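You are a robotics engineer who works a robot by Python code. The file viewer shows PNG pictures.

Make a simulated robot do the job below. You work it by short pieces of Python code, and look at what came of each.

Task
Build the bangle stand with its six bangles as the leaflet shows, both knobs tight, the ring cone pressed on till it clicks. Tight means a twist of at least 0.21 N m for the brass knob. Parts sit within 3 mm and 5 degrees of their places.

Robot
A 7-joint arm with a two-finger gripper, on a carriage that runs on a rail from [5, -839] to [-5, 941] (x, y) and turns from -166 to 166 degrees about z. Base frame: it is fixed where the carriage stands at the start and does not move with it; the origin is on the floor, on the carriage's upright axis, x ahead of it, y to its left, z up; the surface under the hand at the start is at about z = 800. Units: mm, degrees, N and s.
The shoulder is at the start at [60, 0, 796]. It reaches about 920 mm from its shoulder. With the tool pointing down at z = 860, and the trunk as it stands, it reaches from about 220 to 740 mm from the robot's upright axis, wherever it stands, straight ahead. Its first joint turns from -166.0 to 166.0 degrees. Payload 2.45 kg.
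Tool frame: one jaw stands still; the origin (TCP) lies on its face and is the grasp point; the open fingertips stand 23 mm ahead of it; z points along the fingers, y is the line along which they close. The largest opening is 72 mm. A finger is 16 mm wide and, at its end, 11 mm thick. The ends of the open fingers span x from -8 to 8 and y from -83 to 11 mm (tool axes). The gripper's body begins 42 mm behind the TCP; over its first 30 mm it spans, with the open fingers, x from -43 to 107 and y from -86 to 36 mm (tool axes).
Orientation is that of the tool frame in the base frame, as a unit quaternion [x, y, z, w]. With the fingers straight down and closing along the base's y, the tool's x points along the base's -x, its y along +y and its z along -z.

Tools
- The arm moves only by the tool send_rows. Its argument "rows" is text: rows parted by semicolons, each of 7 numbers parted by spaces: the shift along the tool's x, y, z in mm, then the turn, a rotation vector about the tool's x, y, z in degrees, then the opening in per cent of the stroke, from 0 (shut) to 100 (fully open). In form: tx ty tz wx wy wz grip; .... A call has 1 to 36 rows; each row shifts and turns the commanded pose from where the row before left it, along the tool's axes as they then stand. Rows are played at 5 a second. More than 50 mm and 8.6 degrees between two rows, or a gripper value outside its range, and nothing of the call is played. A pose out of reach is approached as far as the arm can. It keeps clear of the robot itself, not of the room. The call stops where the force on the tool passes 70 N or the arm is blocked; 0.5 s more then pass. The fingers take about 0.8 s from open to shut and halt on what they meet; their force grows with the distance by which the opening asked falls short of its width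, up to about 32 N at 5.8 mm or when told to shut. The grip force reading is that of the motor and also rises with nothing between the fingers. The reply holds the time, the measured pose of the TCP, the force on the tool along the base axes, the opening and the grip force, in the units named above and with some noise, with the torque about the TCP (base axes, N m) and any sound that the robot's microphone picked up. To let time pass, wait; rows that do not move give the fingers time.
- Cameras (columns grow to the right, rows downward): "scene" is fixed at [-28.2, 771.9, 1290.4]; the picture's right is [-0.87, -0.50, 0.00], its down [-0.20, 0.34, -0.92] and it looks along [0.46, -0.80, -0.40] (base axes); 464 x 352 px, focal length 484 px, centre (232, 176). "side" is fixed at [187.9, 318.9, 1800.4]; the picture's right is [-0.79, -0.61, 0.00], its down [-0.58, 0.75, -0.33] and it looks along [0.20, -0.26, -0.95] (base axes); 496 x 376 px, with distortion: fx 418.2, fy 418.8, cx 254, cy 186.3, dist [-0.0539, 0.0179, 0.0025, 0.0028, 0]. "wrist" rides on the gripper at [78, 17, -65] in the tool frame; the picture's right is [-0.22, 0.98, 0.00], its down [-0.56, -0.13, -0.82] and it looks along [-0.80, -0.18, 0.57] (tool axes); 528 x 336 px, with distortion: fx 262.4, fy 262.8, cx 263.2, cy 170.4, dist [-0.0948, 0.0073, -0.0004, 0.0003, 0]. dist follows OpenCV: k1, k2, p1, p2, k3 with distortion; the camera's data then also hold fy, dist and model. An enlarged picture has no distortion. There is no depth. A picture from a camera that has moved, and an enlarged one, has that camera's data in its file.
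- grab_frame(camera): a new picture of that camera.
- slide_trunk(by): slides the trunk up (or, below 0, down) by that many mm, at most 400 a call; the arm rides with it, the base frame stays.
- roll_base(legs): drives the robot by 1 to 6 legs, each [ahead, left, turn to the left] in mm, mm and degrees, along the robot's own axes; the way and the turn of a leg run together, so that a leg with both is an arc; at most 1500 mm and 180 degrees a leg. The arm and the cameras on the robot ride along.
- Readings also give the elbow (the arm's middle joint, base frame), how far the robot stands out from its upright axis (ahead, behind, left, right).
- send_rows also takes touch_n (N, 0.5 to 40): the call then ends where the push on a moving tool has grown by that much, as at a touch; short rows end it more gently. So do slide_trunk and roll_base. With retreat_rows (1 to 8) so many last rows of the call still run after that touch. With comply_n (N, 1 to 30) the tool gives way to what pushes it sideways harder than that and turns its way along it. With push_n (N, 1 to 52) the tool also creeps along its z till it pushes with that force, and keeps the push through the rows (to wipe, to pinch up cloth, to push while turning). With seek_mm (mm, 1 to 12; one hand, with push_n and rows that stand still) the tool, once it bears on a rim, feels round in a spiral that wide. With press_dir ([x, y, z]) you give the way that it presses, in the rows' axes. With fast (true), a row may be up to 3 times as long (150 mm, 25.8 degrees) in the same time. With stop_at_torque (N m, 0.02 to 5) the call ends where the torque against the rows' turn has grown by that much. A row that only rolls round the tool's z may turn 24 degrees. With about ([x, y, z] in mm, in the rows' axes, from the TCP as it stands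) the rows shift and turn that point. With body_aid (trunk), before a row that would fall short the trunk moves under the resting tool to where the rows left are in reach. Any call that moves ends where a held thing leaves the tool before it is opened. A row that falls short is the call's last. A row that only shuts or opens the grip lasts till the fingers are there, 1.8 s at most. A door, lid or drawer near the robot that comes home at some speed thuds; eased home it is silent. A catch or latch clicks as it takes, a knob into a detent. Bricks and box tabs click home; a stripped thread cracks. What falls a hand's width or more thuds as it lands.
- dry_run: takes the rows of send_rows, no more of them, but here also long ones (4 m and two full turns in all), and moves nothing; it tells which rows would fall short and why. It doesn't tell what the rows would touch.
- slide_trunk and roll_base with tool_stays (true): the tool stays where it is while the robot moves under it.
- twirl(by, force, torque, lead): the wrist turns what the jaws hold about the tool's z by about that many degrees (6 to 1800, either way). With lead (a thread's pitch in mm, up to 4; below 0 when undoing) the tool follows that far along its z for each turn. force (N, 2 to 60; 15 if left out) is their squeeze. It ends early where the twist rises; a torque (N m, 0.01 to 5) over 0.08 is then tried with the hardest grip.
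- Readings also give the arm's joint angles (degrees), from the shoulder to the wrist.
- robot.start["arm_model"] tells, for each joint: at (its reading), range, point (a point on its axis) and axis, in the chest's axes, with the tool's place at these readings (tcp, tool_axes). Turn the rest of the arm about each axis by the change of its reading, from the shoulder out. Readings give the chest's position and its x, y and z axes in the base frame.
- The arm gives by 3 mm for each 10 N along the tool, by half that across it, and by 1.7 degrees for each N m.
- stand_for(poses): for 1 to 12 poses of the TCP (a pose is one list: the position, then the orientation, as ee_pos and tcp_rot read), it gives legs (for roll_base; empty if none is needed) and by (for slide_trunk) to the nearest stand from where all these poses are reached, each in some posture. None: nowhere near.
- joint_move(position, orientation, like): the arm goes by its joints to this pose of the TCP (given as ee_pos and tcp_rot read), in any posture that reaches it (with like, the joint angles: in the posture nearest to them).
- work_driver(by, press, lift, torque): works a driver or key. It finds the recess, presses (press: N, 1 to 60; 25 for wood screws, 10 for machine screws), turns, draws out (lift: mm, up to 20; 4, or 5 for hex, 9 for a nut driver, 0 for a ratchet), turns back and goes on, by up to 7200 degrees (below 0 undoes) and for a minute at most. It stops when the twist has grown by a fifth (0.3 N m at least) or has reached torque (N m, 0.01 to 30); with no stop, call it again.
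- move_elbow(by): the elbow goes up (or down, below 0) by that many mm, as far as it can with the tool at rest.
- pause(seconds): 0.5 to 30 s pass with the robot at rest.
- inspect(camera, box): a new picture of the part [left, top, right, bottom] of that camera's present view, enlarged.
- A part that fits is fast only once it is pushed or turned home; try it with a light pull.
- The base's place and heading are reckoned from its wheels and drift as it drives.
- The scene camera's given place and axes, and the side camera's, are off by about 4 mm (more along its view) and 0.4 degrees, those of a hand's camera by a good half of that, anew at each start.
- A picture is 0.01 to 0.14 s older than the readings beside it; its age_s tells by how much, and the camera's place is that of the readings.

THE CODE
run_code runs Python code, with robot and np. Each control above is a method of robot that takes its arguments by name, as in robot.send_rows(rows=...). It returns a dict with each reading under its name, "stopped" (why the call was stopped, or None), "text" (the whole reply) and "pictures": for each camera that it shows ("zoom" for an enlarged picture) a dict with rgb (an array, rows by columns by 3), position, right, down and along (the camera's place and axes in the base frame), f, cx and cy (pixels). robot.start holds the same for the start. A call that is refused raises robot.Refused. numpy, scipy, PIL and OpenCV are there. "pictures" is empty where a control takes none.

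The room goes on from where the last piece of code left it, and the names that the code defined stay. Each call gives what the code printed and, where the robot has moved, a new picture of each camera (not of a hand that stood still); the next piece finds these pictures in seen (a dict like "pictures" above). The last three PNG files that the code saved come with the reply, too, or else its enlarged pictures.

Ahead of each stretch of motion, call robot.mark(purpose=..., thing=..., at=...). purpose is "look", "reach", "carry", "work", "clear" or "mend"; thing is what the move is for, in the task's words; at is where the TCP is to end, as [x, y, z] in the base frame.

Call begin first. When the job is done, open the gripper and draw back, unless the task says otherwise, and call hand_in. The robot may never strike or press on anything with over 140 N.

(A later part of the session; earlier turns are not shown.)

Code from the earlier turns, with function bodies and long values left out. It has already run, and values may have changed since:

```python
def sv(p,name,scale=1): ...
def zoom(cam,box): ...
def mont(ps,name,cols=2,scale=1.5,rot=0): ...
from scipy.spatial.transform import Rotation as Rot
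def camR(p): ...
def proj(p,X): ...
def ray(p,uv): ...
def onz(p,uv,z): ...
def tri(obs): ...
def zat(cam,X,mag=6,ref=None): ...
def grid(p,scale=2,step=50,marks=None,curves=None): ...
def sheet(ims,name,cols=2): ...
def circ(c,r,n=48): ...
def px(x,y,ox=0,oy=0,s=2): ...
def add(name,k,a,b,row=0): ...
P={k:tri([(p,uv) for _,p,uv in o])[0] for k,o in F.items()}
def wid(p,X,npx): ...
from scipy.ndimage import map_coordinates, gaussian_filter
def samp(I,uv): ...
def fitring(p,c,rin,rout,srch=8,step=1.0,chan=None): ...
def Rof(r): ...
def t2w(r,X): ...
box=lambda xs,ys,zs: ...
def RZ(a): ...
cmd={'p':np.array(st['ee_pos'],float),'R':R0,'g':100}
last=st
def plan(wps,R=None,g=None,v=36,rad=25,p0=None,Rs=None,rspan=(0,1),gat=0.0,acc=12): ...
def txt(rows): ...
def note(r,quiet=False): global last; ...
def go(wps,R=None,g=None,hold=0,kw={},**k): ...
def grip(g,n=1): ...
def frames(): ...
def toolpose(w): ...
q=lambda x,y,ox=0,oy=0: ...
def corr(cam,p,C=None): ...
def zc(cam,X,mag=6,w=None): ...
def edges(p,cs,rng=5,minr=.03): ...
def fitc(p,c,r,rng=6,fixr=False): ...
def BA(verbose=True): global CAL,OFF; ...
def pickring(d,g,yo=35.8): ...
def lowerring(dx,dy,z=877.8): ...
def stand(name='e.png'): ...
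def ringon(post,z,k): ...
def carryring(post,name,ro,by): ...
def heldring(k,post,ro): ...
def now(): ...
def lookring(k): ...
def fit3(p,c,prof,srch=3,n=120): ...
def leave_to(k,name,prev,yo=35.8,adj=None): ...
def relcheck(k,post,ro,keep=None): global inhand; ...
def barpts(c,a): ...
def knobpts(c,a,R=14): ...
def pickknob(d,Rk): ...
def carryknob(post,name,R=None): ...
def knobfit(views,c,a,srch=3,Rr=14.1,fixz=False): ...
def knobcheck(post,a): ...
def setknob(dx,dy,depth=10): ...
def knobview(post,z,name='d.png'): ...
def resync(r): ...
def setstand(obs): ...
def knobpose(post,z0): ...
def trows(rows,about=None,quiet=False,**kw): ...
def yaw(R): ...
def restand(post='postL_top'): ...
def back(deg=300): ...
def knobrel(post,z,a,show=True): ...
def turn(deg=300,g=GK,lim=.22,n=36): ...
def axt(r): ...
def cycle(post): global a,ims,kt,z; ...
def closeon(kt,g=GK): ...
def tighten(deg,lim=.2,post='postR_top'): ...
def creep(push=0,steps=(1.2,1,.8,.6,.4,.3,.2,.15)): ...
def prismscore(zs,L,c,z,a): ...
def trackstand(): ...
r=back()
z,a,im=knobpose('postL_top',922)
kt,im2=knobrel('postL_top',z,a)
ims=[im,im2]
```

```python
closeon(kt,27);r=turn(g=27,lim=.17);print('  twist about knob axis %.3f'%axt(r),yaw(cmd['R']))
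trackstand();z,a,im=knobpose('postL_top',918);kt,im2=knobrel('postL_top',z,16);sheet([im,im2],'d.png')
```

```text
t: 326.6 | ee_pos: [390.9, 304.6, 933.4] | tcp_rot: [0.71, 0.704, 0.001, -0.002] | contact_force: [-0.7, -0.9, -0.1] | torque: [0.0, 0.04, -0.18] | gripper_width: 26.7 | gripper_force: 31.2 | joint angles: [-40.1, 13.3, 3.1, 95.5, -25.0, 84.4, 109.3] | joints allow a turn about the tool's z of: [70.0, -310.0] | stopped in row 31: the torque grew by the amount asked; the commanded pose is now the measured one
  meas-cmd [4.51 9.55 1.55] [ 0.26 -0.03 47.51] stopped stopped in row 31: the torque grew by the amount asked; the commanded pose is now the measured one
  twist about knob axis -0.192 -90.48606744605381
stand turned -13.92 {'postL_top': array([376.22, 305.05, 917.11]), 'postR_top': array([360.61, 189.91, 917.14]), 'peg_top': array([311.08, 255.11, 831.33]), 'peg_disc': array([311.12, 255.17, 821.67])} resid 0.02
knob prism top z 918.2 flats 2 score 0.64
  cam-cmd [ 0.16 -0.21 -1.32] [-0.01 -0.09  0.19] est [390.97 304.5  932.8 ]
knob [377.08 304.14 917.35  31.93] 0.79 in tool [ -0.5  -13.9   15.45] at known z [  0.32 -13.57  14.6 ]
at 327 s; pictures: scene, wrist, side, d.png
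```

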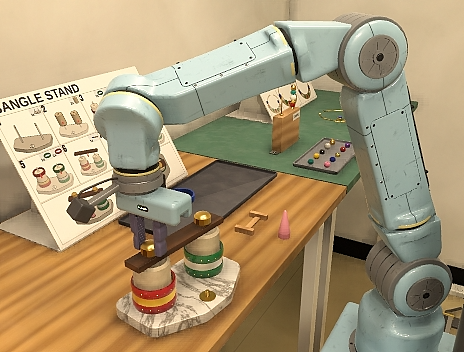

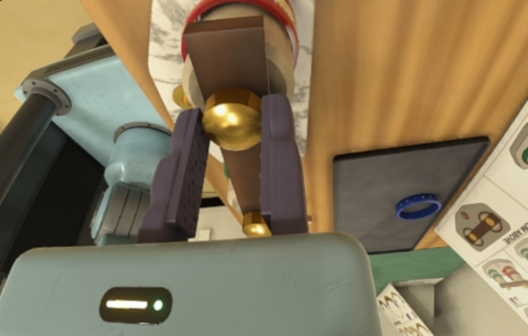

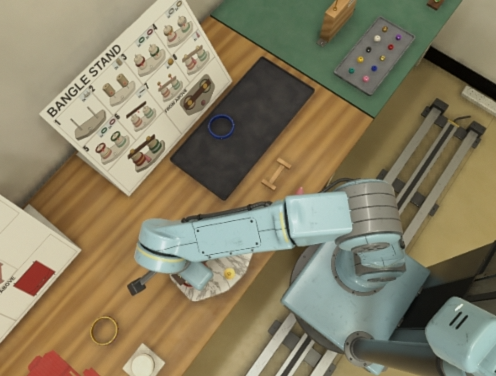

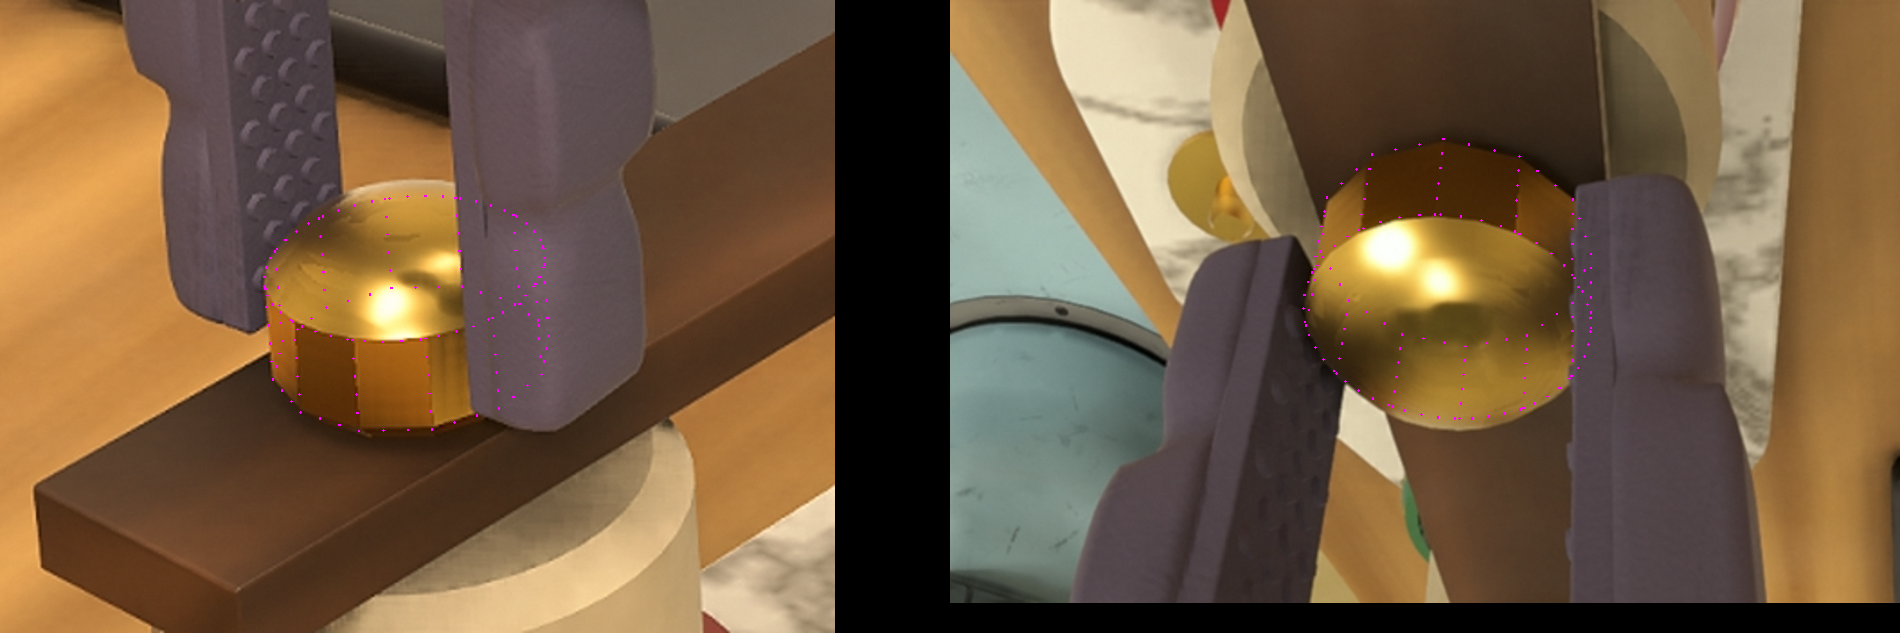

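```python
r=back(105)
kt,im2=knobrel('postL_top',918.2,2)
d=np.clip(kt-[0,-12.8,13.6],[-2.5,-7.5,-2],[2.5,-2,2])
r=trows([list(d*.6)+[0,0,0,52],list(d*.4)+[0,0,0,52],[0]*6+[52],[0]*6+[52]]);print('force in tool',cmd['R'].inv().apply(r['mean force']))
```

```text
t: 329.2 | ee_pos: [372.6, 322.7, 932.9] | tcp_rot: [-0.133, 0.991, 0.004, 0.0] | contact_force: [0.4, 0.4, 1.3] | torque: [-0.04, -0.02, 0.02] | gripper_width: 37.4 | gripper_force: 0.1 | joint angles: [-30.4, 13.7, 18.9, 95.7, -28.7, 84.5, 10.5] | joints allow a turn about the tool's z of: [170.0, -210.0]
  meas-cmd [-0.39  0.56 -0.6 ] [ 0.21 -0.02  0.77] stopped None
  cam-cmd [-0.76  1.   -0.66] [ 0.04 -0.03  0.97] est [372.49 322.81 932.96]
knob [377.13 305.42 917.84   2.82] 0.82 in tool [  0.18 -18.08  15.03] at known z [  0.52 -17.92  14.67]
t: 330.1 | ee_pos: [373.9, 316.4, 930.8] | tcp_rot: [-0.132, 0.991, 0.004, -0.001] | contact_force: [-0.7, 2.2, 0.1] | mean force: [-0.48, 2.89, -0.73] | torque: [0.06, 0.01, 0.0] | gripper_width: 37.4 | gripper_force: 0.1 | joint angles: [-30.0, 13.3, 18.8, 96.4, -28.3, 83.9, 10.2] | joints allow a turn about the tool's z of: [170.0, -210.0]
  meas-cmd [-0.05 -0.62 -1.43] [0.2  0.09 0.66] stopped None
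force in tool [-0.26  2.91  0.74]
at 330 s; pictures: scene, wrist, side, 557_zoom.png
```

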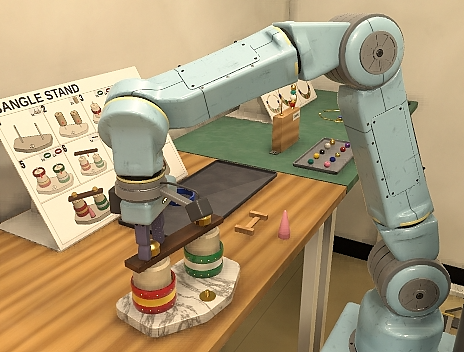

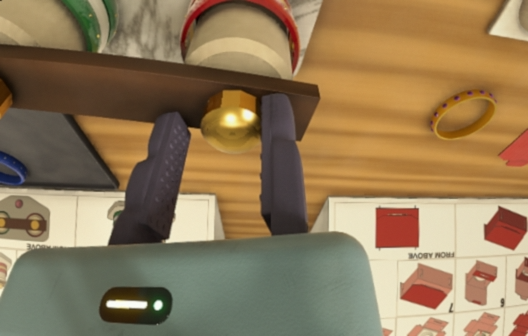

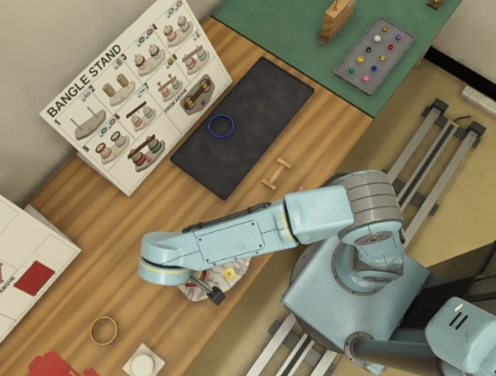

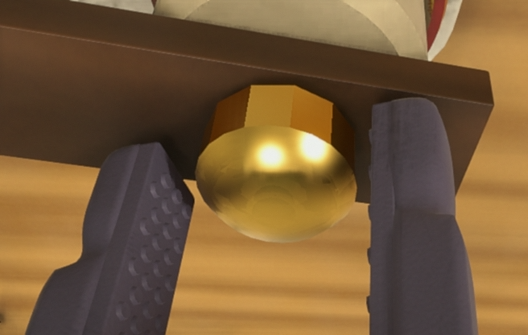

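```python
r=trows([[0,-.45,0,0,0,0,52],[0]*7,[0]*7,[0]*7]);print('force in tool',cmd['R'].inv().apply(r['mean force']),axt(r))
r=trows([[0,-.1,0,0,0,8.5,0]]*5+[[0,0,0,0,0,4,0],[0,0,0,0,0,1.5,0]],about=[0,-12.7,0],stop_at_torque=.25)
print('  twist about knob axis %.3f'%axt(r),round(yaw(cmd['R']),2),round(yaw(Rot.from_quat(r['tcp_rot'])),2),'force in tool',cmd['R'].inv().apply(r['contact_force']))
trackstand();kt,im3=knobrel('postL_top',918.2,-2);z,a,im=knobpose('postL_top',918);sheet([im3,im],'d.png')
```

```text
t: 331.4 | ee_pos: [373.9, 316.1, 930.7] | tcp_rot: [-0.132, 0.991, 0.001, 0.0] | contact_force: [-1.4, 2.8, 0.0] | mean force: [-1.09, 2.99, 0.35] | torque: [0.25, 0.04, 0.05] | gripper_width: 26.9 | gripper_force: 31.7 | joint angles: [-30.1, 13.4, 18.7, 96.4, -28.7, 84.1, 10.3] | joints allow a turn about the tool's z of: [170.0, -210.0]
  meas-cmd [-0.16 -0.49 -1.52] [-0.13 -0.07  0.66] stopped None
force in tool [ 0.31  3.17 -0.34] 0.05409883248182743
t: 333.0 | ee_pos: [379.2, 318.1, 930.4] | tcp_rot: [0.073, 0.997, 0.004, 0.001] | contact_force: [0.8, 1.1, -0.1] | torque: [-0.05, 0.05, -0.12] | gripper_width: 26.9 | gripper_force: 31.8 | joint angles: [-32.5, 13.6, 15.3, 95.8, -27.7, 83.9, 32.8] | joints allow a turn about the tool's z of: [150.0, -230.0] | stopped in row 4: the torque grew by the amount asked; the commanded pose is now the measured one
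  meas-cmd [-5.03  3.7  -1.8 ] [ 0.19 -0.38 25.11] stopped stopped in row 4: the torque grew by the amount asked; the commanded pose is now the measured one
  twist about knob axis -0.128 -8.38 -8.38 force in tool [-0.63  1.2   0.11]
stand turned -13.92 {'postL_top': array([376.22, 305.04, 917.11]), 'postR_top': array([360.62, 189.9 , 917.14]), 'peg_top': array([311.09, 255.1 , 831.33]), 'peg_disc': array([311.13, 255.16, 821.67])} resid 0.01
  cam-cmd [-1.22  0.4   1.36] [ 0.07  0.06 -0.03] est [378.65 318.28 931.01]
knob [377.84 304.65 917.09  -2.74] 0.76 in tool [ -1.19 -13.73  13.8 ] at known z [ -0.08 -13.3   12.69]
knob prism top z 918.3 flats 28 score 0.59
at 333 s; pictures: scene, wrist, side, d.png
```

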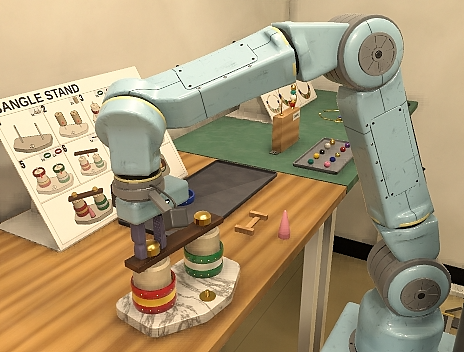

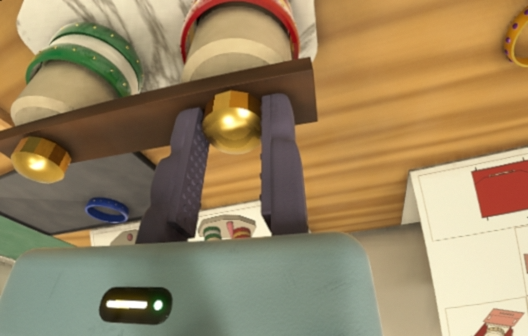

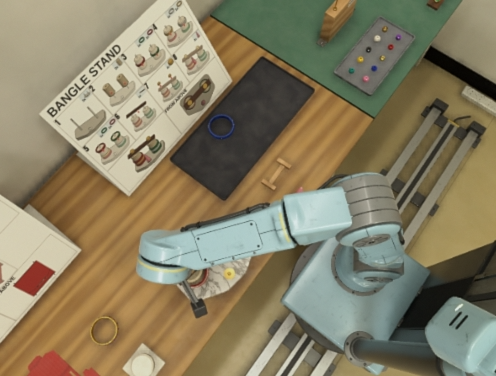

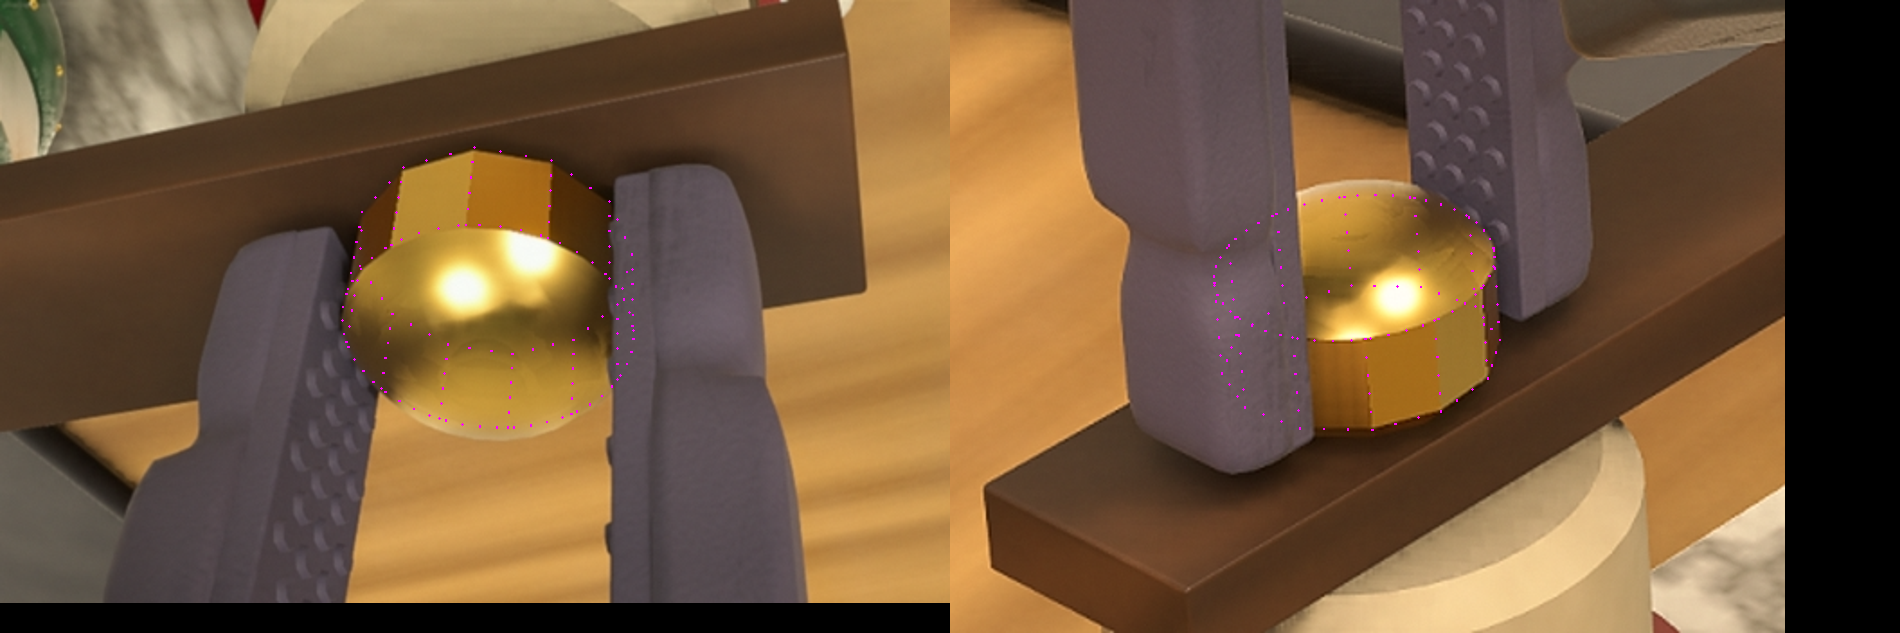

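```python
r=trows([[0,-.4,0,0,0,8.5,0]]*3+[[0,-.1,0,0,0,8.5,0]]*2+[[0,0,0,0,0,4,0],[0,0,0,0,0,1.5,0]],about=[0,-12.7,0],stop_at_torque=.56)
print('  twist about knob axis %.3f'%axt(r),round(yaw(cmd['R']),2),round(yaw(Rot.from_quat(r['tcp_rot'])),2),'force in tool',cmd['R'].inv().apply(r['contact_force']))
trackstand();kt,im3=knobrel('postL_top',918.2,-3);z,a,im=knobpose('postL_top',918)
cc=P['cone']
cv=[circ([cc[0],cc[1],799.8],12),circ([cc[0],cc[1],811],12),circ([cc[0],cc[1],854],3.2,16)]
zs=zc('scene',cc-[0,0,29],9);zd=zc('side',cc-[0,0,29],10)
sheet([im3,im,grid(zs,1.8,curves=cv,step=0),grid(zd,1.8,curves=cv,step=0)],'d.png')
```

```text
t: 336.0 | ee_pos: [387.1, 314.0, 931.2] | tcp_rot: [0.465, 0.885, 0.006, 0.0] | contact_force: [5.2, 5.8, -0.5] | torque: [0.03, -0.02, 0.3] | gripper_width: 26.9 | gripper_force: 32.0 | joint angles: [-36.9, 13.5, 8.3, 95.5, -26.0, 83.6, 77.0] | joints allow a turn about the tool's z of: [100.0, -260.0]
  meas-cmd [-0.36  2.73  0.83] [ 0.16 -0.18  0.94] stopped None
  twist about knob axis 0.326 -56.38 -55.44 force in tool [1.95 7.54 0.56]
stand turned -14.02 {'postL_top': array([376.29, 304.94, 917.11]), 'postR_top': array([360.48, 189.83, 917.14]), 'peg_top': array([311.06, 255.12, 831.33]), 'peg_disc': array([311.1 , 255.18, 821.67])} resid 0.07
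  cam-cmd [-0.33  1.29  1.93] [ 0.11 -0.1   0.96] est [387.16 312.94 931.57]
knob [376.59 303.73 916.87  -4.34] 0.7 in tool [ -1.67 -14.07  14.56] at known z [ -0.36 -13.56  13.25]
knob prism top z 918.3 flats 27 score 0.82
at 336 s; pictures: scene, wrist, side, d.png
```

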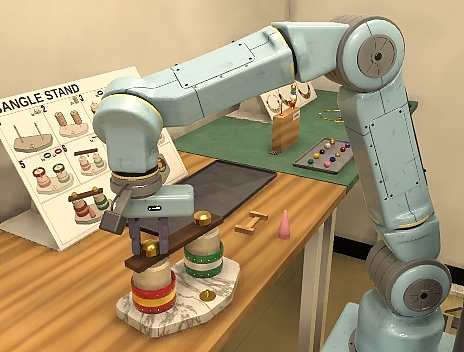

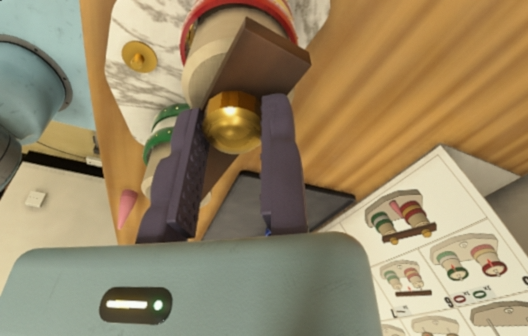

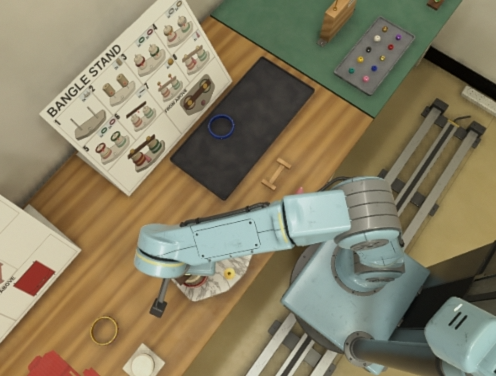

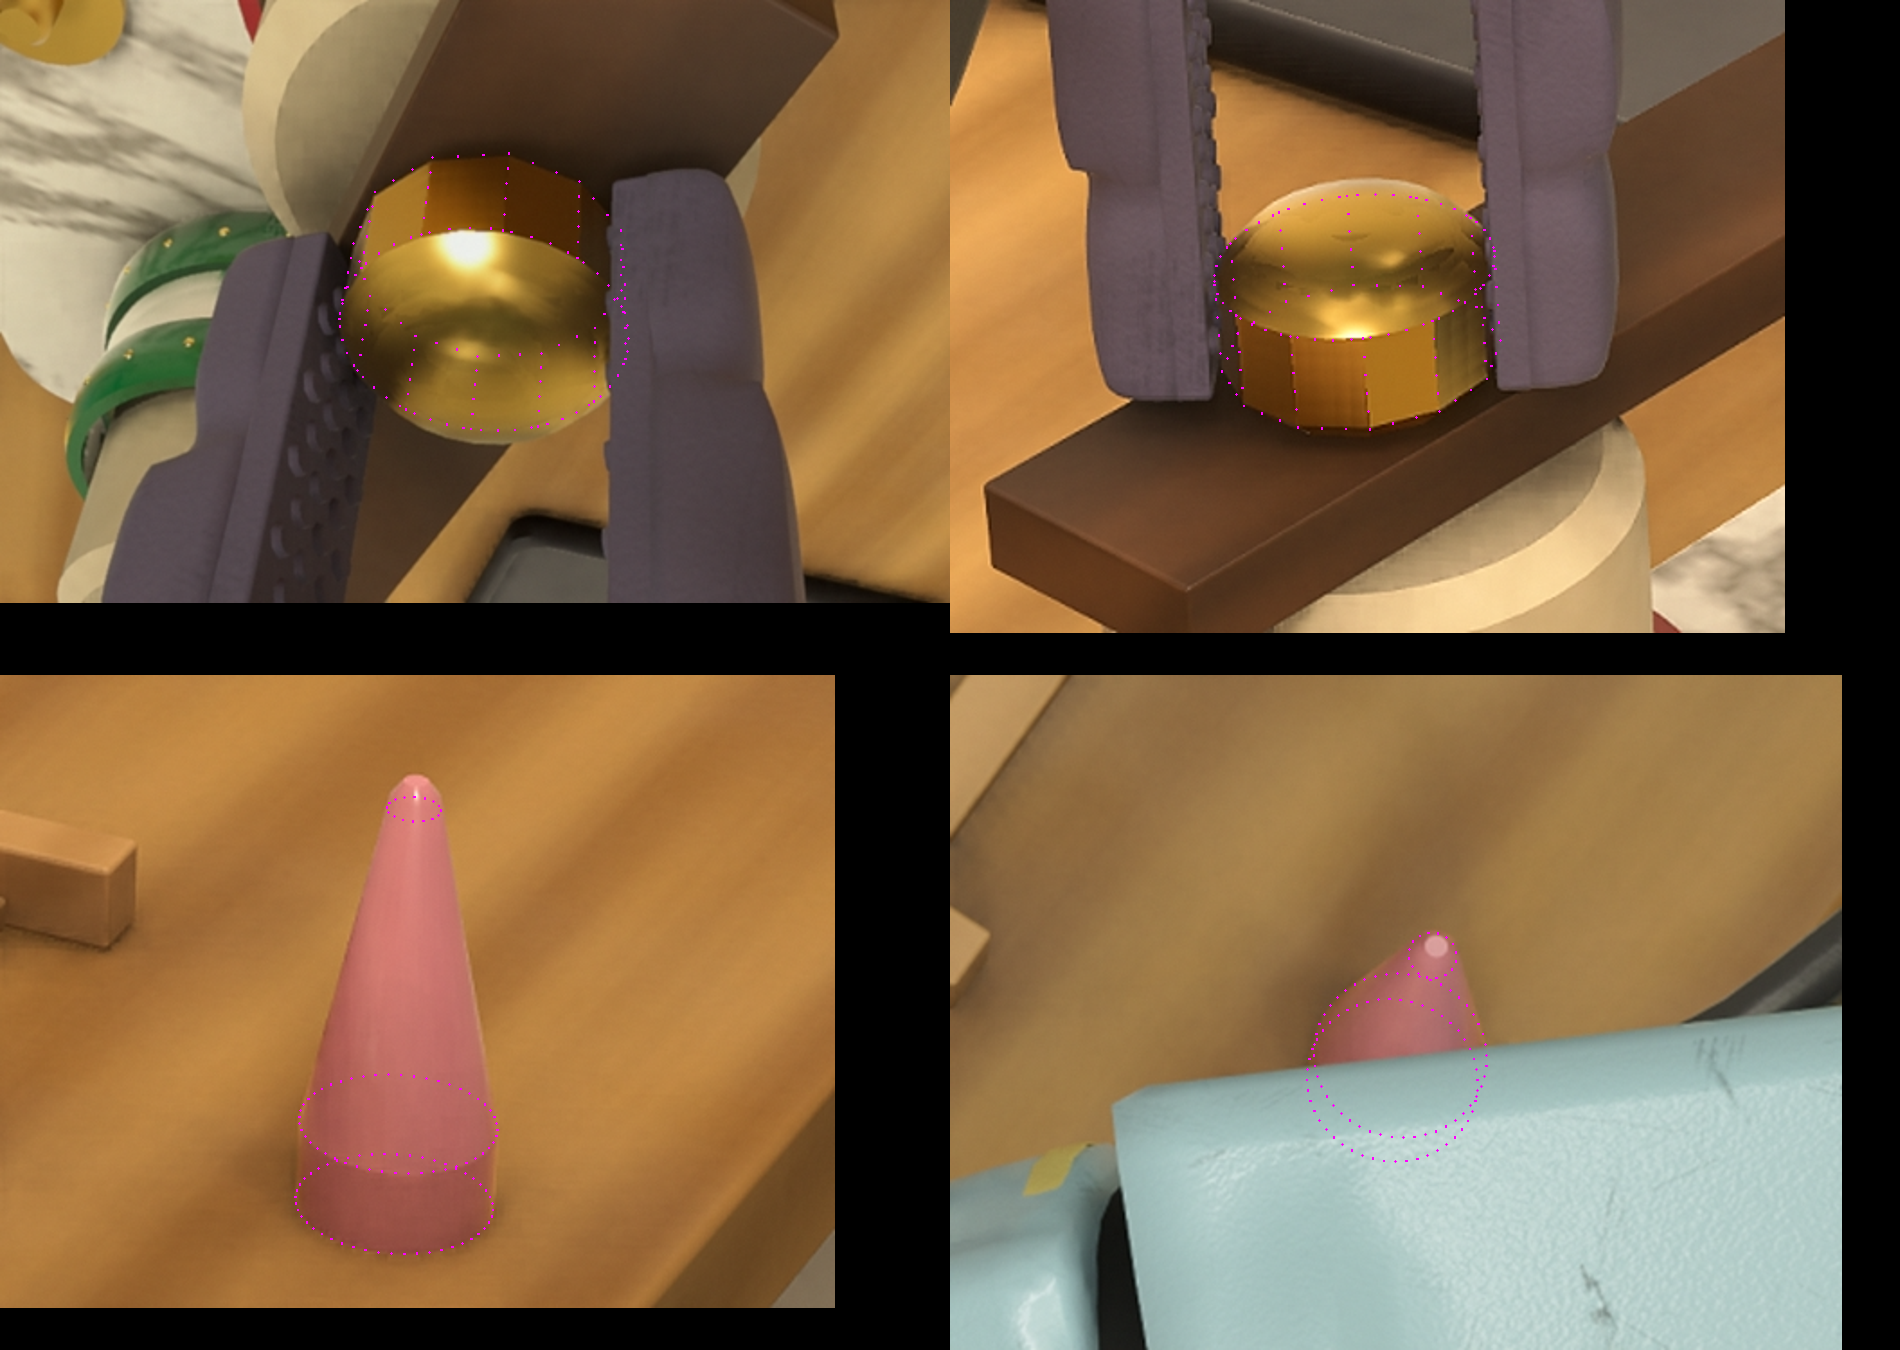

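```python
from scipy.spatial.transform import Rotation as Rot
Rc=RZ(-8)*Rot.from_rotvec([0,np.radians(-10),0])
Mc=Rc.as_matrix();print(Mc.round(3))
def tcp_for(axis_xy,zbase,margin=0,up=0,R=None):
    M=(R or Rc).as_matrix()
    G=np.array([axis_xy[0],axis_xy[1],zbase+7.0+up])   # middle of the contact line
    return G+(12+margin)*M[:,1]-(23-3.9)*M[:,2]
pk=tcp_for(P['cone'][:2],799.8);pl=tcp_for(P['peg_disc'][:2],821.7)
print(pk,pl)
for p in (pk,pl):
    print(robot.stand_for(poses=[list(p)+list(Rc.as_quat())])['text'][:200])
hov=tcp_for(P['cone'][:2],799.8,margin=6,up=30)
p0=np.array(last['ee_pos']);R0=Rot.from_quat(last['tcp_rot'])
y0=R0.as_matrix()[:,1]
wps=[p0+4*y0+[0,0,4],p0+5*y0+[0,0,48],np.array([300,70,965.]),hov+[0,0,35],hov]
rows,pe,Re,ge=plan(wps,Rc,55,rspan=(0.15,0.8))
print(len(rows))
print(robot.dry_run(rows=txt(rows))['text'])
```

```text
[[-0.97  0.14  0.17]
 [ 0.14  0.99 -0.02]
 [-0.17  0.   -0.98]]
[295.34   8.19 825.61] [309.49 267.52 847.51]
legs: []
by: 0.0
legs: []
by: 0.0
14
every row is in reach
at 336 s; pictures: scene, wrist, side
```

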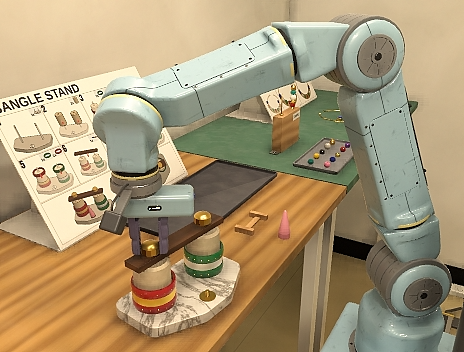

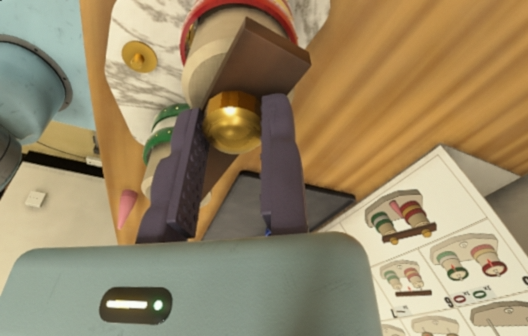

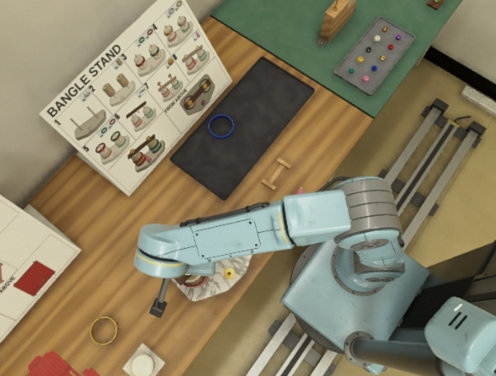

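```python
robot.mark(purpose='clear',thing='second brass knob',at=list(p0+5*y0+[0,0,48]))
r=grip(55)
print(last['text'][:260])
w,t,R=now();print(t,R if not hasattr(R,'as_quat') else R.as_quat())
```

```text
t: 337.4 | ee_pos: [387.6, 314.3, 931.1] | tcp_rot: [0.465, 0.886, 0.006, 0.0] | contact_force: [2.0, 1.2, 1.0] | mean force: [1.32, 0.73, 0.08] | torque: [0.04, 0.01, 0.01] | gripper_width: 40.3 | gripper_force: 0.1 | joint angles: [-36.9, 13.7, 8.4, 95.3, -26.0, 83.7, 76.9] | joints allow a turn about the tool's z of: [100.0, -280.0]
  meas-cmd [0.14 3.03 0.73] [ 0.16 -0.18  0.99] stopped None
t: 337.4
ee_pos: [387.6, 314.3, 931.1]
tcp_rot: [0.465, 0.886, 0.006, 0.0]
contact_force: [2.0, 1.2, 1.0]
mean force: [1.32, 0.73, 0.08]
torque: [0.04, 0.01, 0.01]
gripper_width: 40.3
gripper_force: 0.1
joint angles: [-36.9, 13.7, 8.4, 95.3, -26.0, 83.7, 76.9]
  cam-cmd [0.2  1.59 1.75] [ 0.09 -0.08  1.01] est [387.6  313.2  931.45]
[387.6  313.2  931.45] [ 0.46  0.89  0.01 -0.  ]
at 337 s; pictures: scene, wrist, side
```

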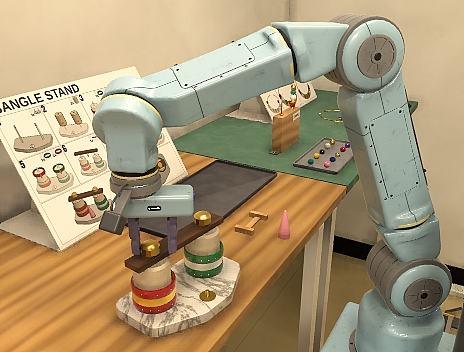

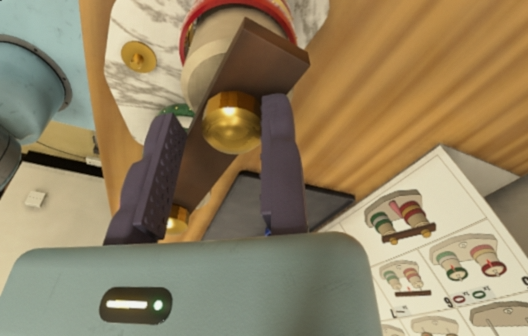

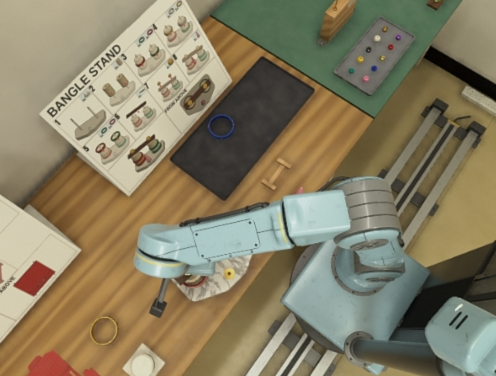

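```python
cmd['p']=t.copy();cmd['R']=R if hasattr(R,'as_quat') else Rot.from_matrix(R)
p0=t.copy();y0=cmd['R'].as_matrix()[:,1]
up=p0+5*y0+[0,0,44]
r=go([p0+4*y0+[0,0,3],up],rad=3)
robot.mark(purpose='reach',thing='ring cone',at=list(pk))
r=go([np.array([305,80,965.]),hov+[0,0,35],hov],R=Rc,g=55,rspan=(0,0.75),rad=40)
w,t,R=now()
cb=np.array([P['cone'][0],P['cone'][1],799.8])
ims=[]
for cam,mag in (('wrist',2.5),('scene',6)):
    z=zc(cam,cb+[0,0,25],mag,w) if cam=='wrist' else zc(cam,cb+[0,0,35],mag)
    ims.append(grid(z,1.8,0,marks=[P['cone']],curves=[circ(cb,12),circ(cb+[0,0,11],12)]))
sheet(ims,'d.png',2)
```

```text
t: 338.3 | ee_pos: [390.3, 313.6, 975.7] | tcp_rot: [0.471, 0.882, 0.005, -0.001] | contact_force: [0.0, -0.1, 0.2] | torque: [-0.03, 0.02, 0.02] | gripper_width: 40.3 | gripper_force: 0.1 | joint angles: [-37.0, 13.0, 8.2, 88.2, -29.8, 93.7, 73.5] | joints allow a turn about the tool's z of: [100.0, -260.0]
  meas-cmd [-1.42 -2.44  0.21] [ 0.02  0.05 -0.84] stopped None
t: 341.4 | ee_pos: [290.1, 13.1, 855.8] | tcp_rot: [0.076, 0.993, -0.007, 0.087] | contact_force: [1.6, 0.7, -0.5] | torque: [0.01, 0.0, -0.01] | gripper_width: 40.3 | gripper_force: 0.0 | joint angles: [-26.4, -18.4, -15.9, 143.4, -25.7, 53.1, 13.2] | joints allow a turn about the tool's z of: [190.0, -230.0]
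  meas-cmd [-6.08 -1.03  0.19] [-0.04 -0.01 -0.76] stopped None
  cam-cmd [-6.87 -1.09  0.49] [ 0.08  0.07 -0.8 ] est [290.65  13.23 855.91]
at 341 s; pictures: scene, wrist, side, d.png
```

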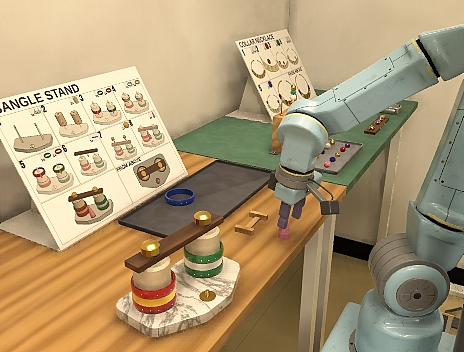

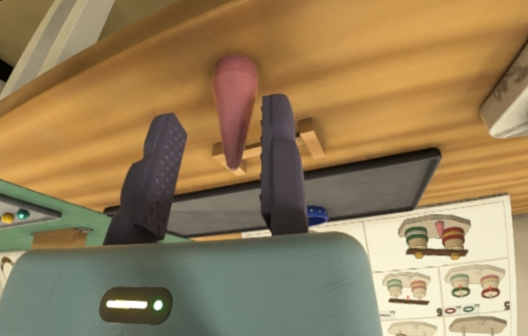

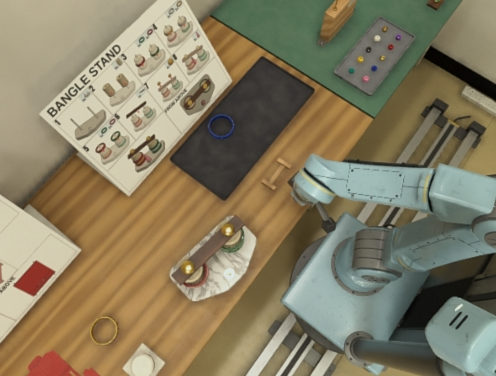

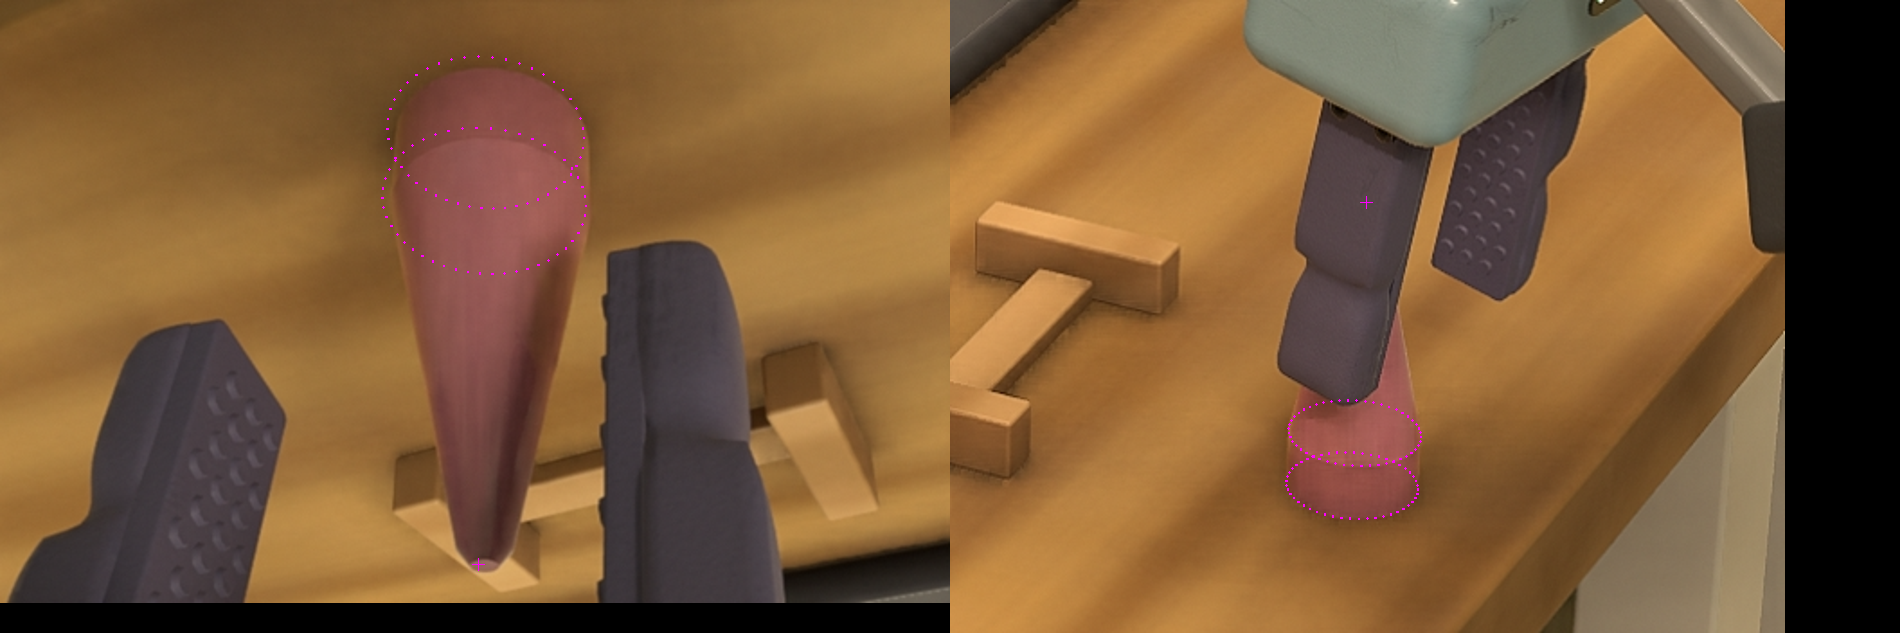

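```python
cmd['p']=t.copy();cmd['R']=R
cxy=np.array([297.6,-3.8])
a=tcp_for(cxy,799.8,margin=4,up=10);b=tcp_for(cxy,799.8,margin=2,up=0.3)
r=go([a,b],R=Rc,v=10,acc=5,rad=4,rspan=(0,0.6),kw=dict(touch_n=8))
w,t,R=now();print('target',b)
cb=np.array([cxy[0],cxy[1],799.8])
ims=[]
for cam,mag in (('wrist',2.5),('scene',8)):
    z=zc(cam,cb+[0,0,15],mag,w) if cam=='wrist' else zc(cam,cb+[0,0,25],mag)
    ims.append(grid(z,1.8,0,marks=[cb+[0,0,58.2]],curves=[circ(cb,12),circ(cb+[0,0,11],12)]))
sheet(ims,'d.png',2)
```

```text
t: 343.1 | ee_pos: [296.7, 11.0, 826.5] | tcp_rot: [0.071, 0.994, -0.007, 0.087] | contact_force: [0.6, -0.1, -0.5] | torque: [0.03, 0.0, 0.0] | gripper_width: 40.3 | gripper_force: 0.0 | joint angles: [-26.1, -14.1, -17.9, 146.6, -23.1, 44.0, 13.8] | joints allow a turn about the tool's z of: [320.0, -230.0]
  meas-cmd [0.44 0.47 0.59] [-0.09  0.   -0.18] stopped None
  cam-cmd [0.29 0.75 1.08] [-0.1   0.07 -0.13] est [296.57  11.05 826.63]
target [296.26  10.53 825.91]
at 343 s; pictures: scene, wrist, side, d.png
```

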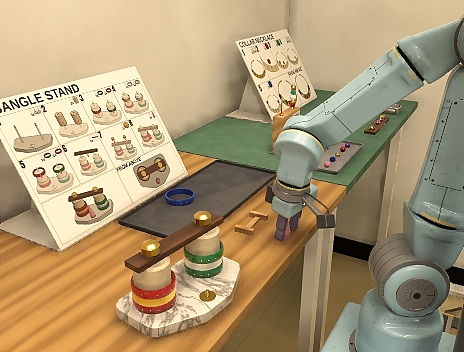

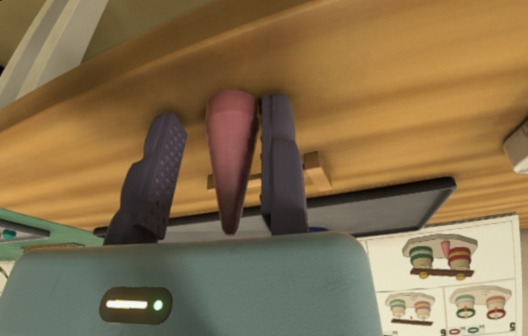

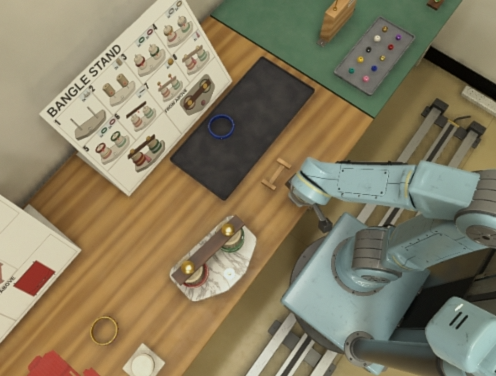

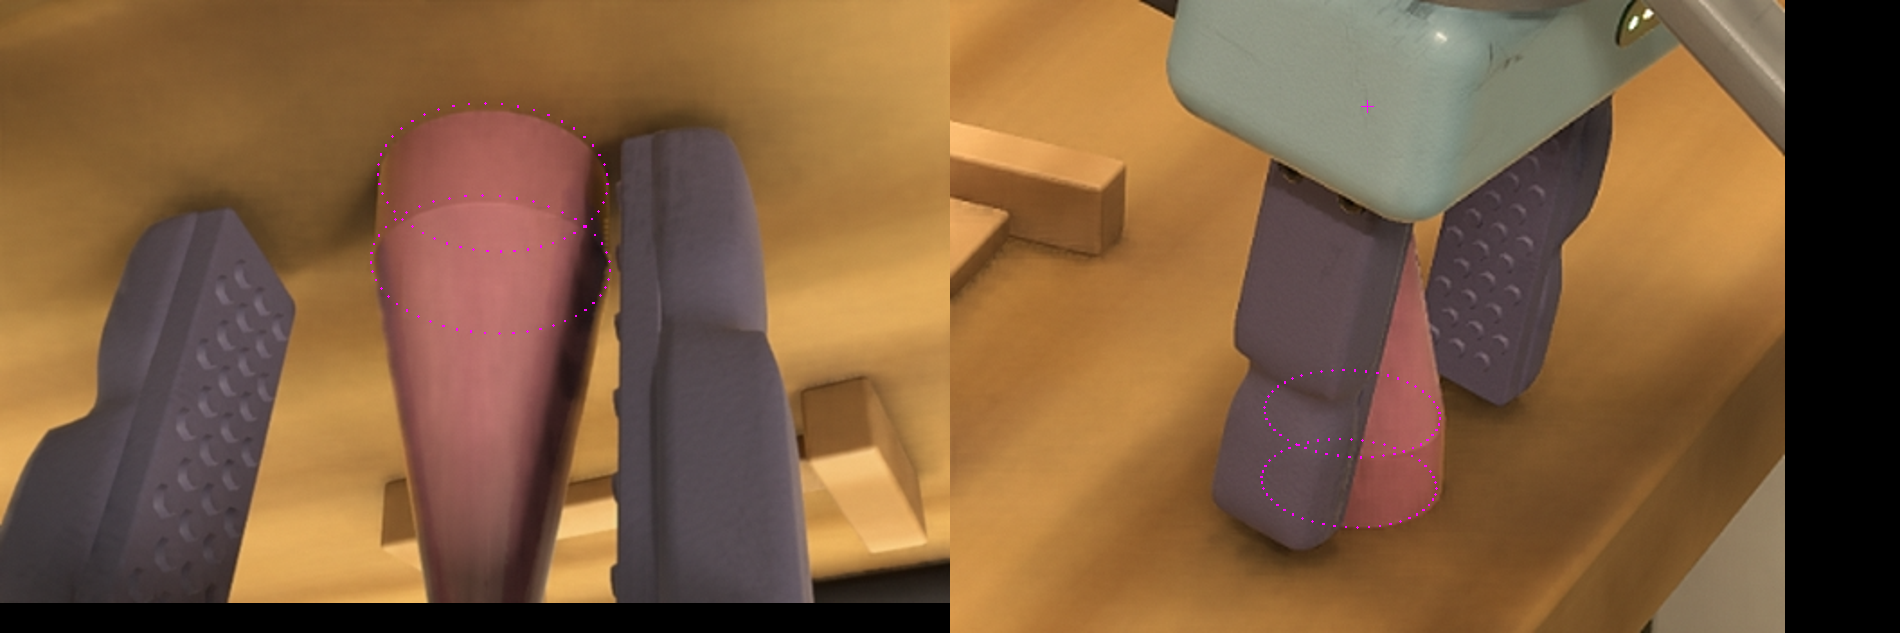

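```python
cmd['p']=t.copy()
r=go([t-1.5*Mc[:,1]+[0,0,-0.7]],g=42)
r=grip(0)
w,t,R=now()
cb=np.array([cxy[0],cxy[1],799.8])
ims=[]
for cam,mag in (('wrist',2.0),('scene',8)):
    z=zc(cam,cb+[0,0,25],mag,w) if cam=='wrist' else zc(cam,cb+[0,0,25],mag)
    ims.append(grid(z,1.8,0,marks=[cb+[0,0,58.2]],curves=[circ(cb,12),circ(cb+[0,0,11],12)]))
sheet(ims,'d.png',2)
cone_t=R.inv().apply(cb-t);cone_ax=R.inv().apply([0,0,1]);print(cone_t,cone_ax)
```

```text
t: 343.7 | ee_pos: [297.2, 9.8, 826.0] | tcp_rot: [0.071, 0.994, -0.007, 0.087] | contact_force: [0.4, -0.3, -0.5] | torque: [0.0, 0.03, -0.01] | gripper_width: 30.2 | gripper_force: 0.1 | joint angles: [-26.0, -14.1, -18.1, 146.6, -23.1, 44.0, 13.6] | joints allow a turn about the tool's z of: [320.0, -230.0]
  meas-cmd [0.84 0.23 0.07] [-0.09  0.   -0.18] stopped None
t: 344.5 | ee_pos: [296.7, 9.5, 826.0] | tcp_rot: [0.072, 0.994, -0.007, 0.087] | contact_force: [-1.0, -0.4, -0.5] | mean force: [0.05, -0.18, 0.29] | torque: [0.02, 0.0, -0.02] | gripper_width: 23.0 | gripper_force: 32.0 | joint angles: [-26.0, -14.2, -18.1, 146.6, -23.2, 44.0, 13.6] | joints allow a turn about the tool's z of: [320.0, -230.0]
  meas-cmd [ 0.34 -0.07  0.07] [-0.08  0.   -0.29] stopped None
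  cam-cmd [0.25 0.13 1.17] [-0.02  0.1  -0.16] est [296.61   9.6  826.49]
[  1.75 -13.11  26.79] [-0.17 -0.   -0.99]
at 345 s; pictures: scene, wrist, side, d.png
```

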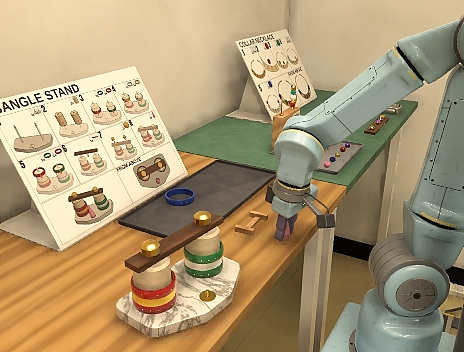

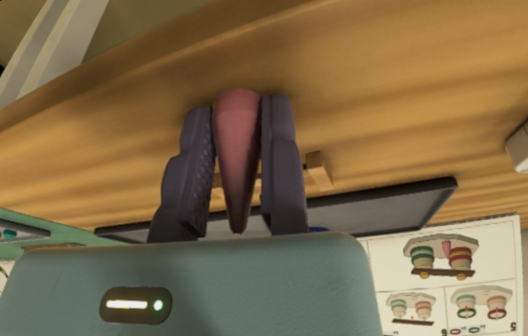

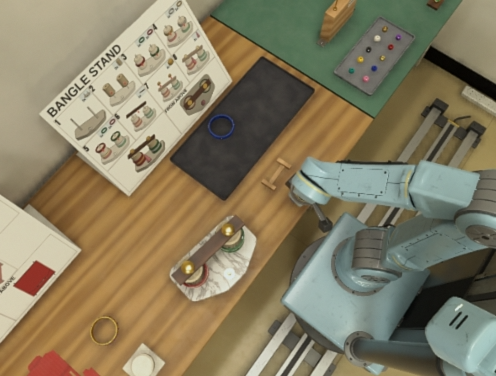

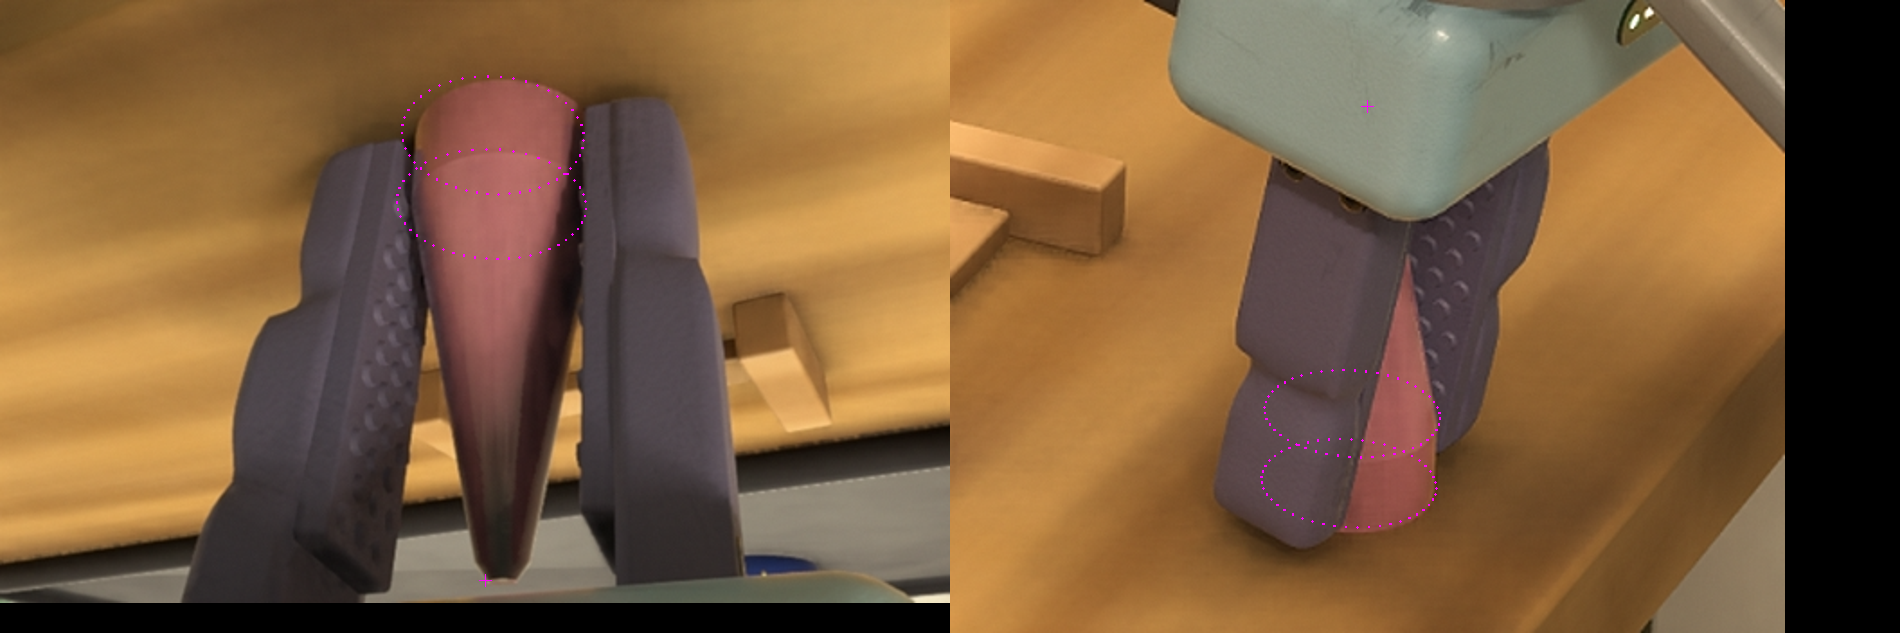

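```python
cone_t=np.array([1.6,-11.7,26.8])
ims=[]
for cam,mag in (('scene',8),('side',8)):
    z=zc(cam,P['peg_disc']+[0,0,5],mag)
    ims.append(grid(z,1.8,0,marks=[P['peg_top']],curves=[circ(P['peg_disc'],13),circ(P['peg_top'],4)]))
sheet(ims,'d.png',2)
```

```text
at 345 s; pictures: d.png
```

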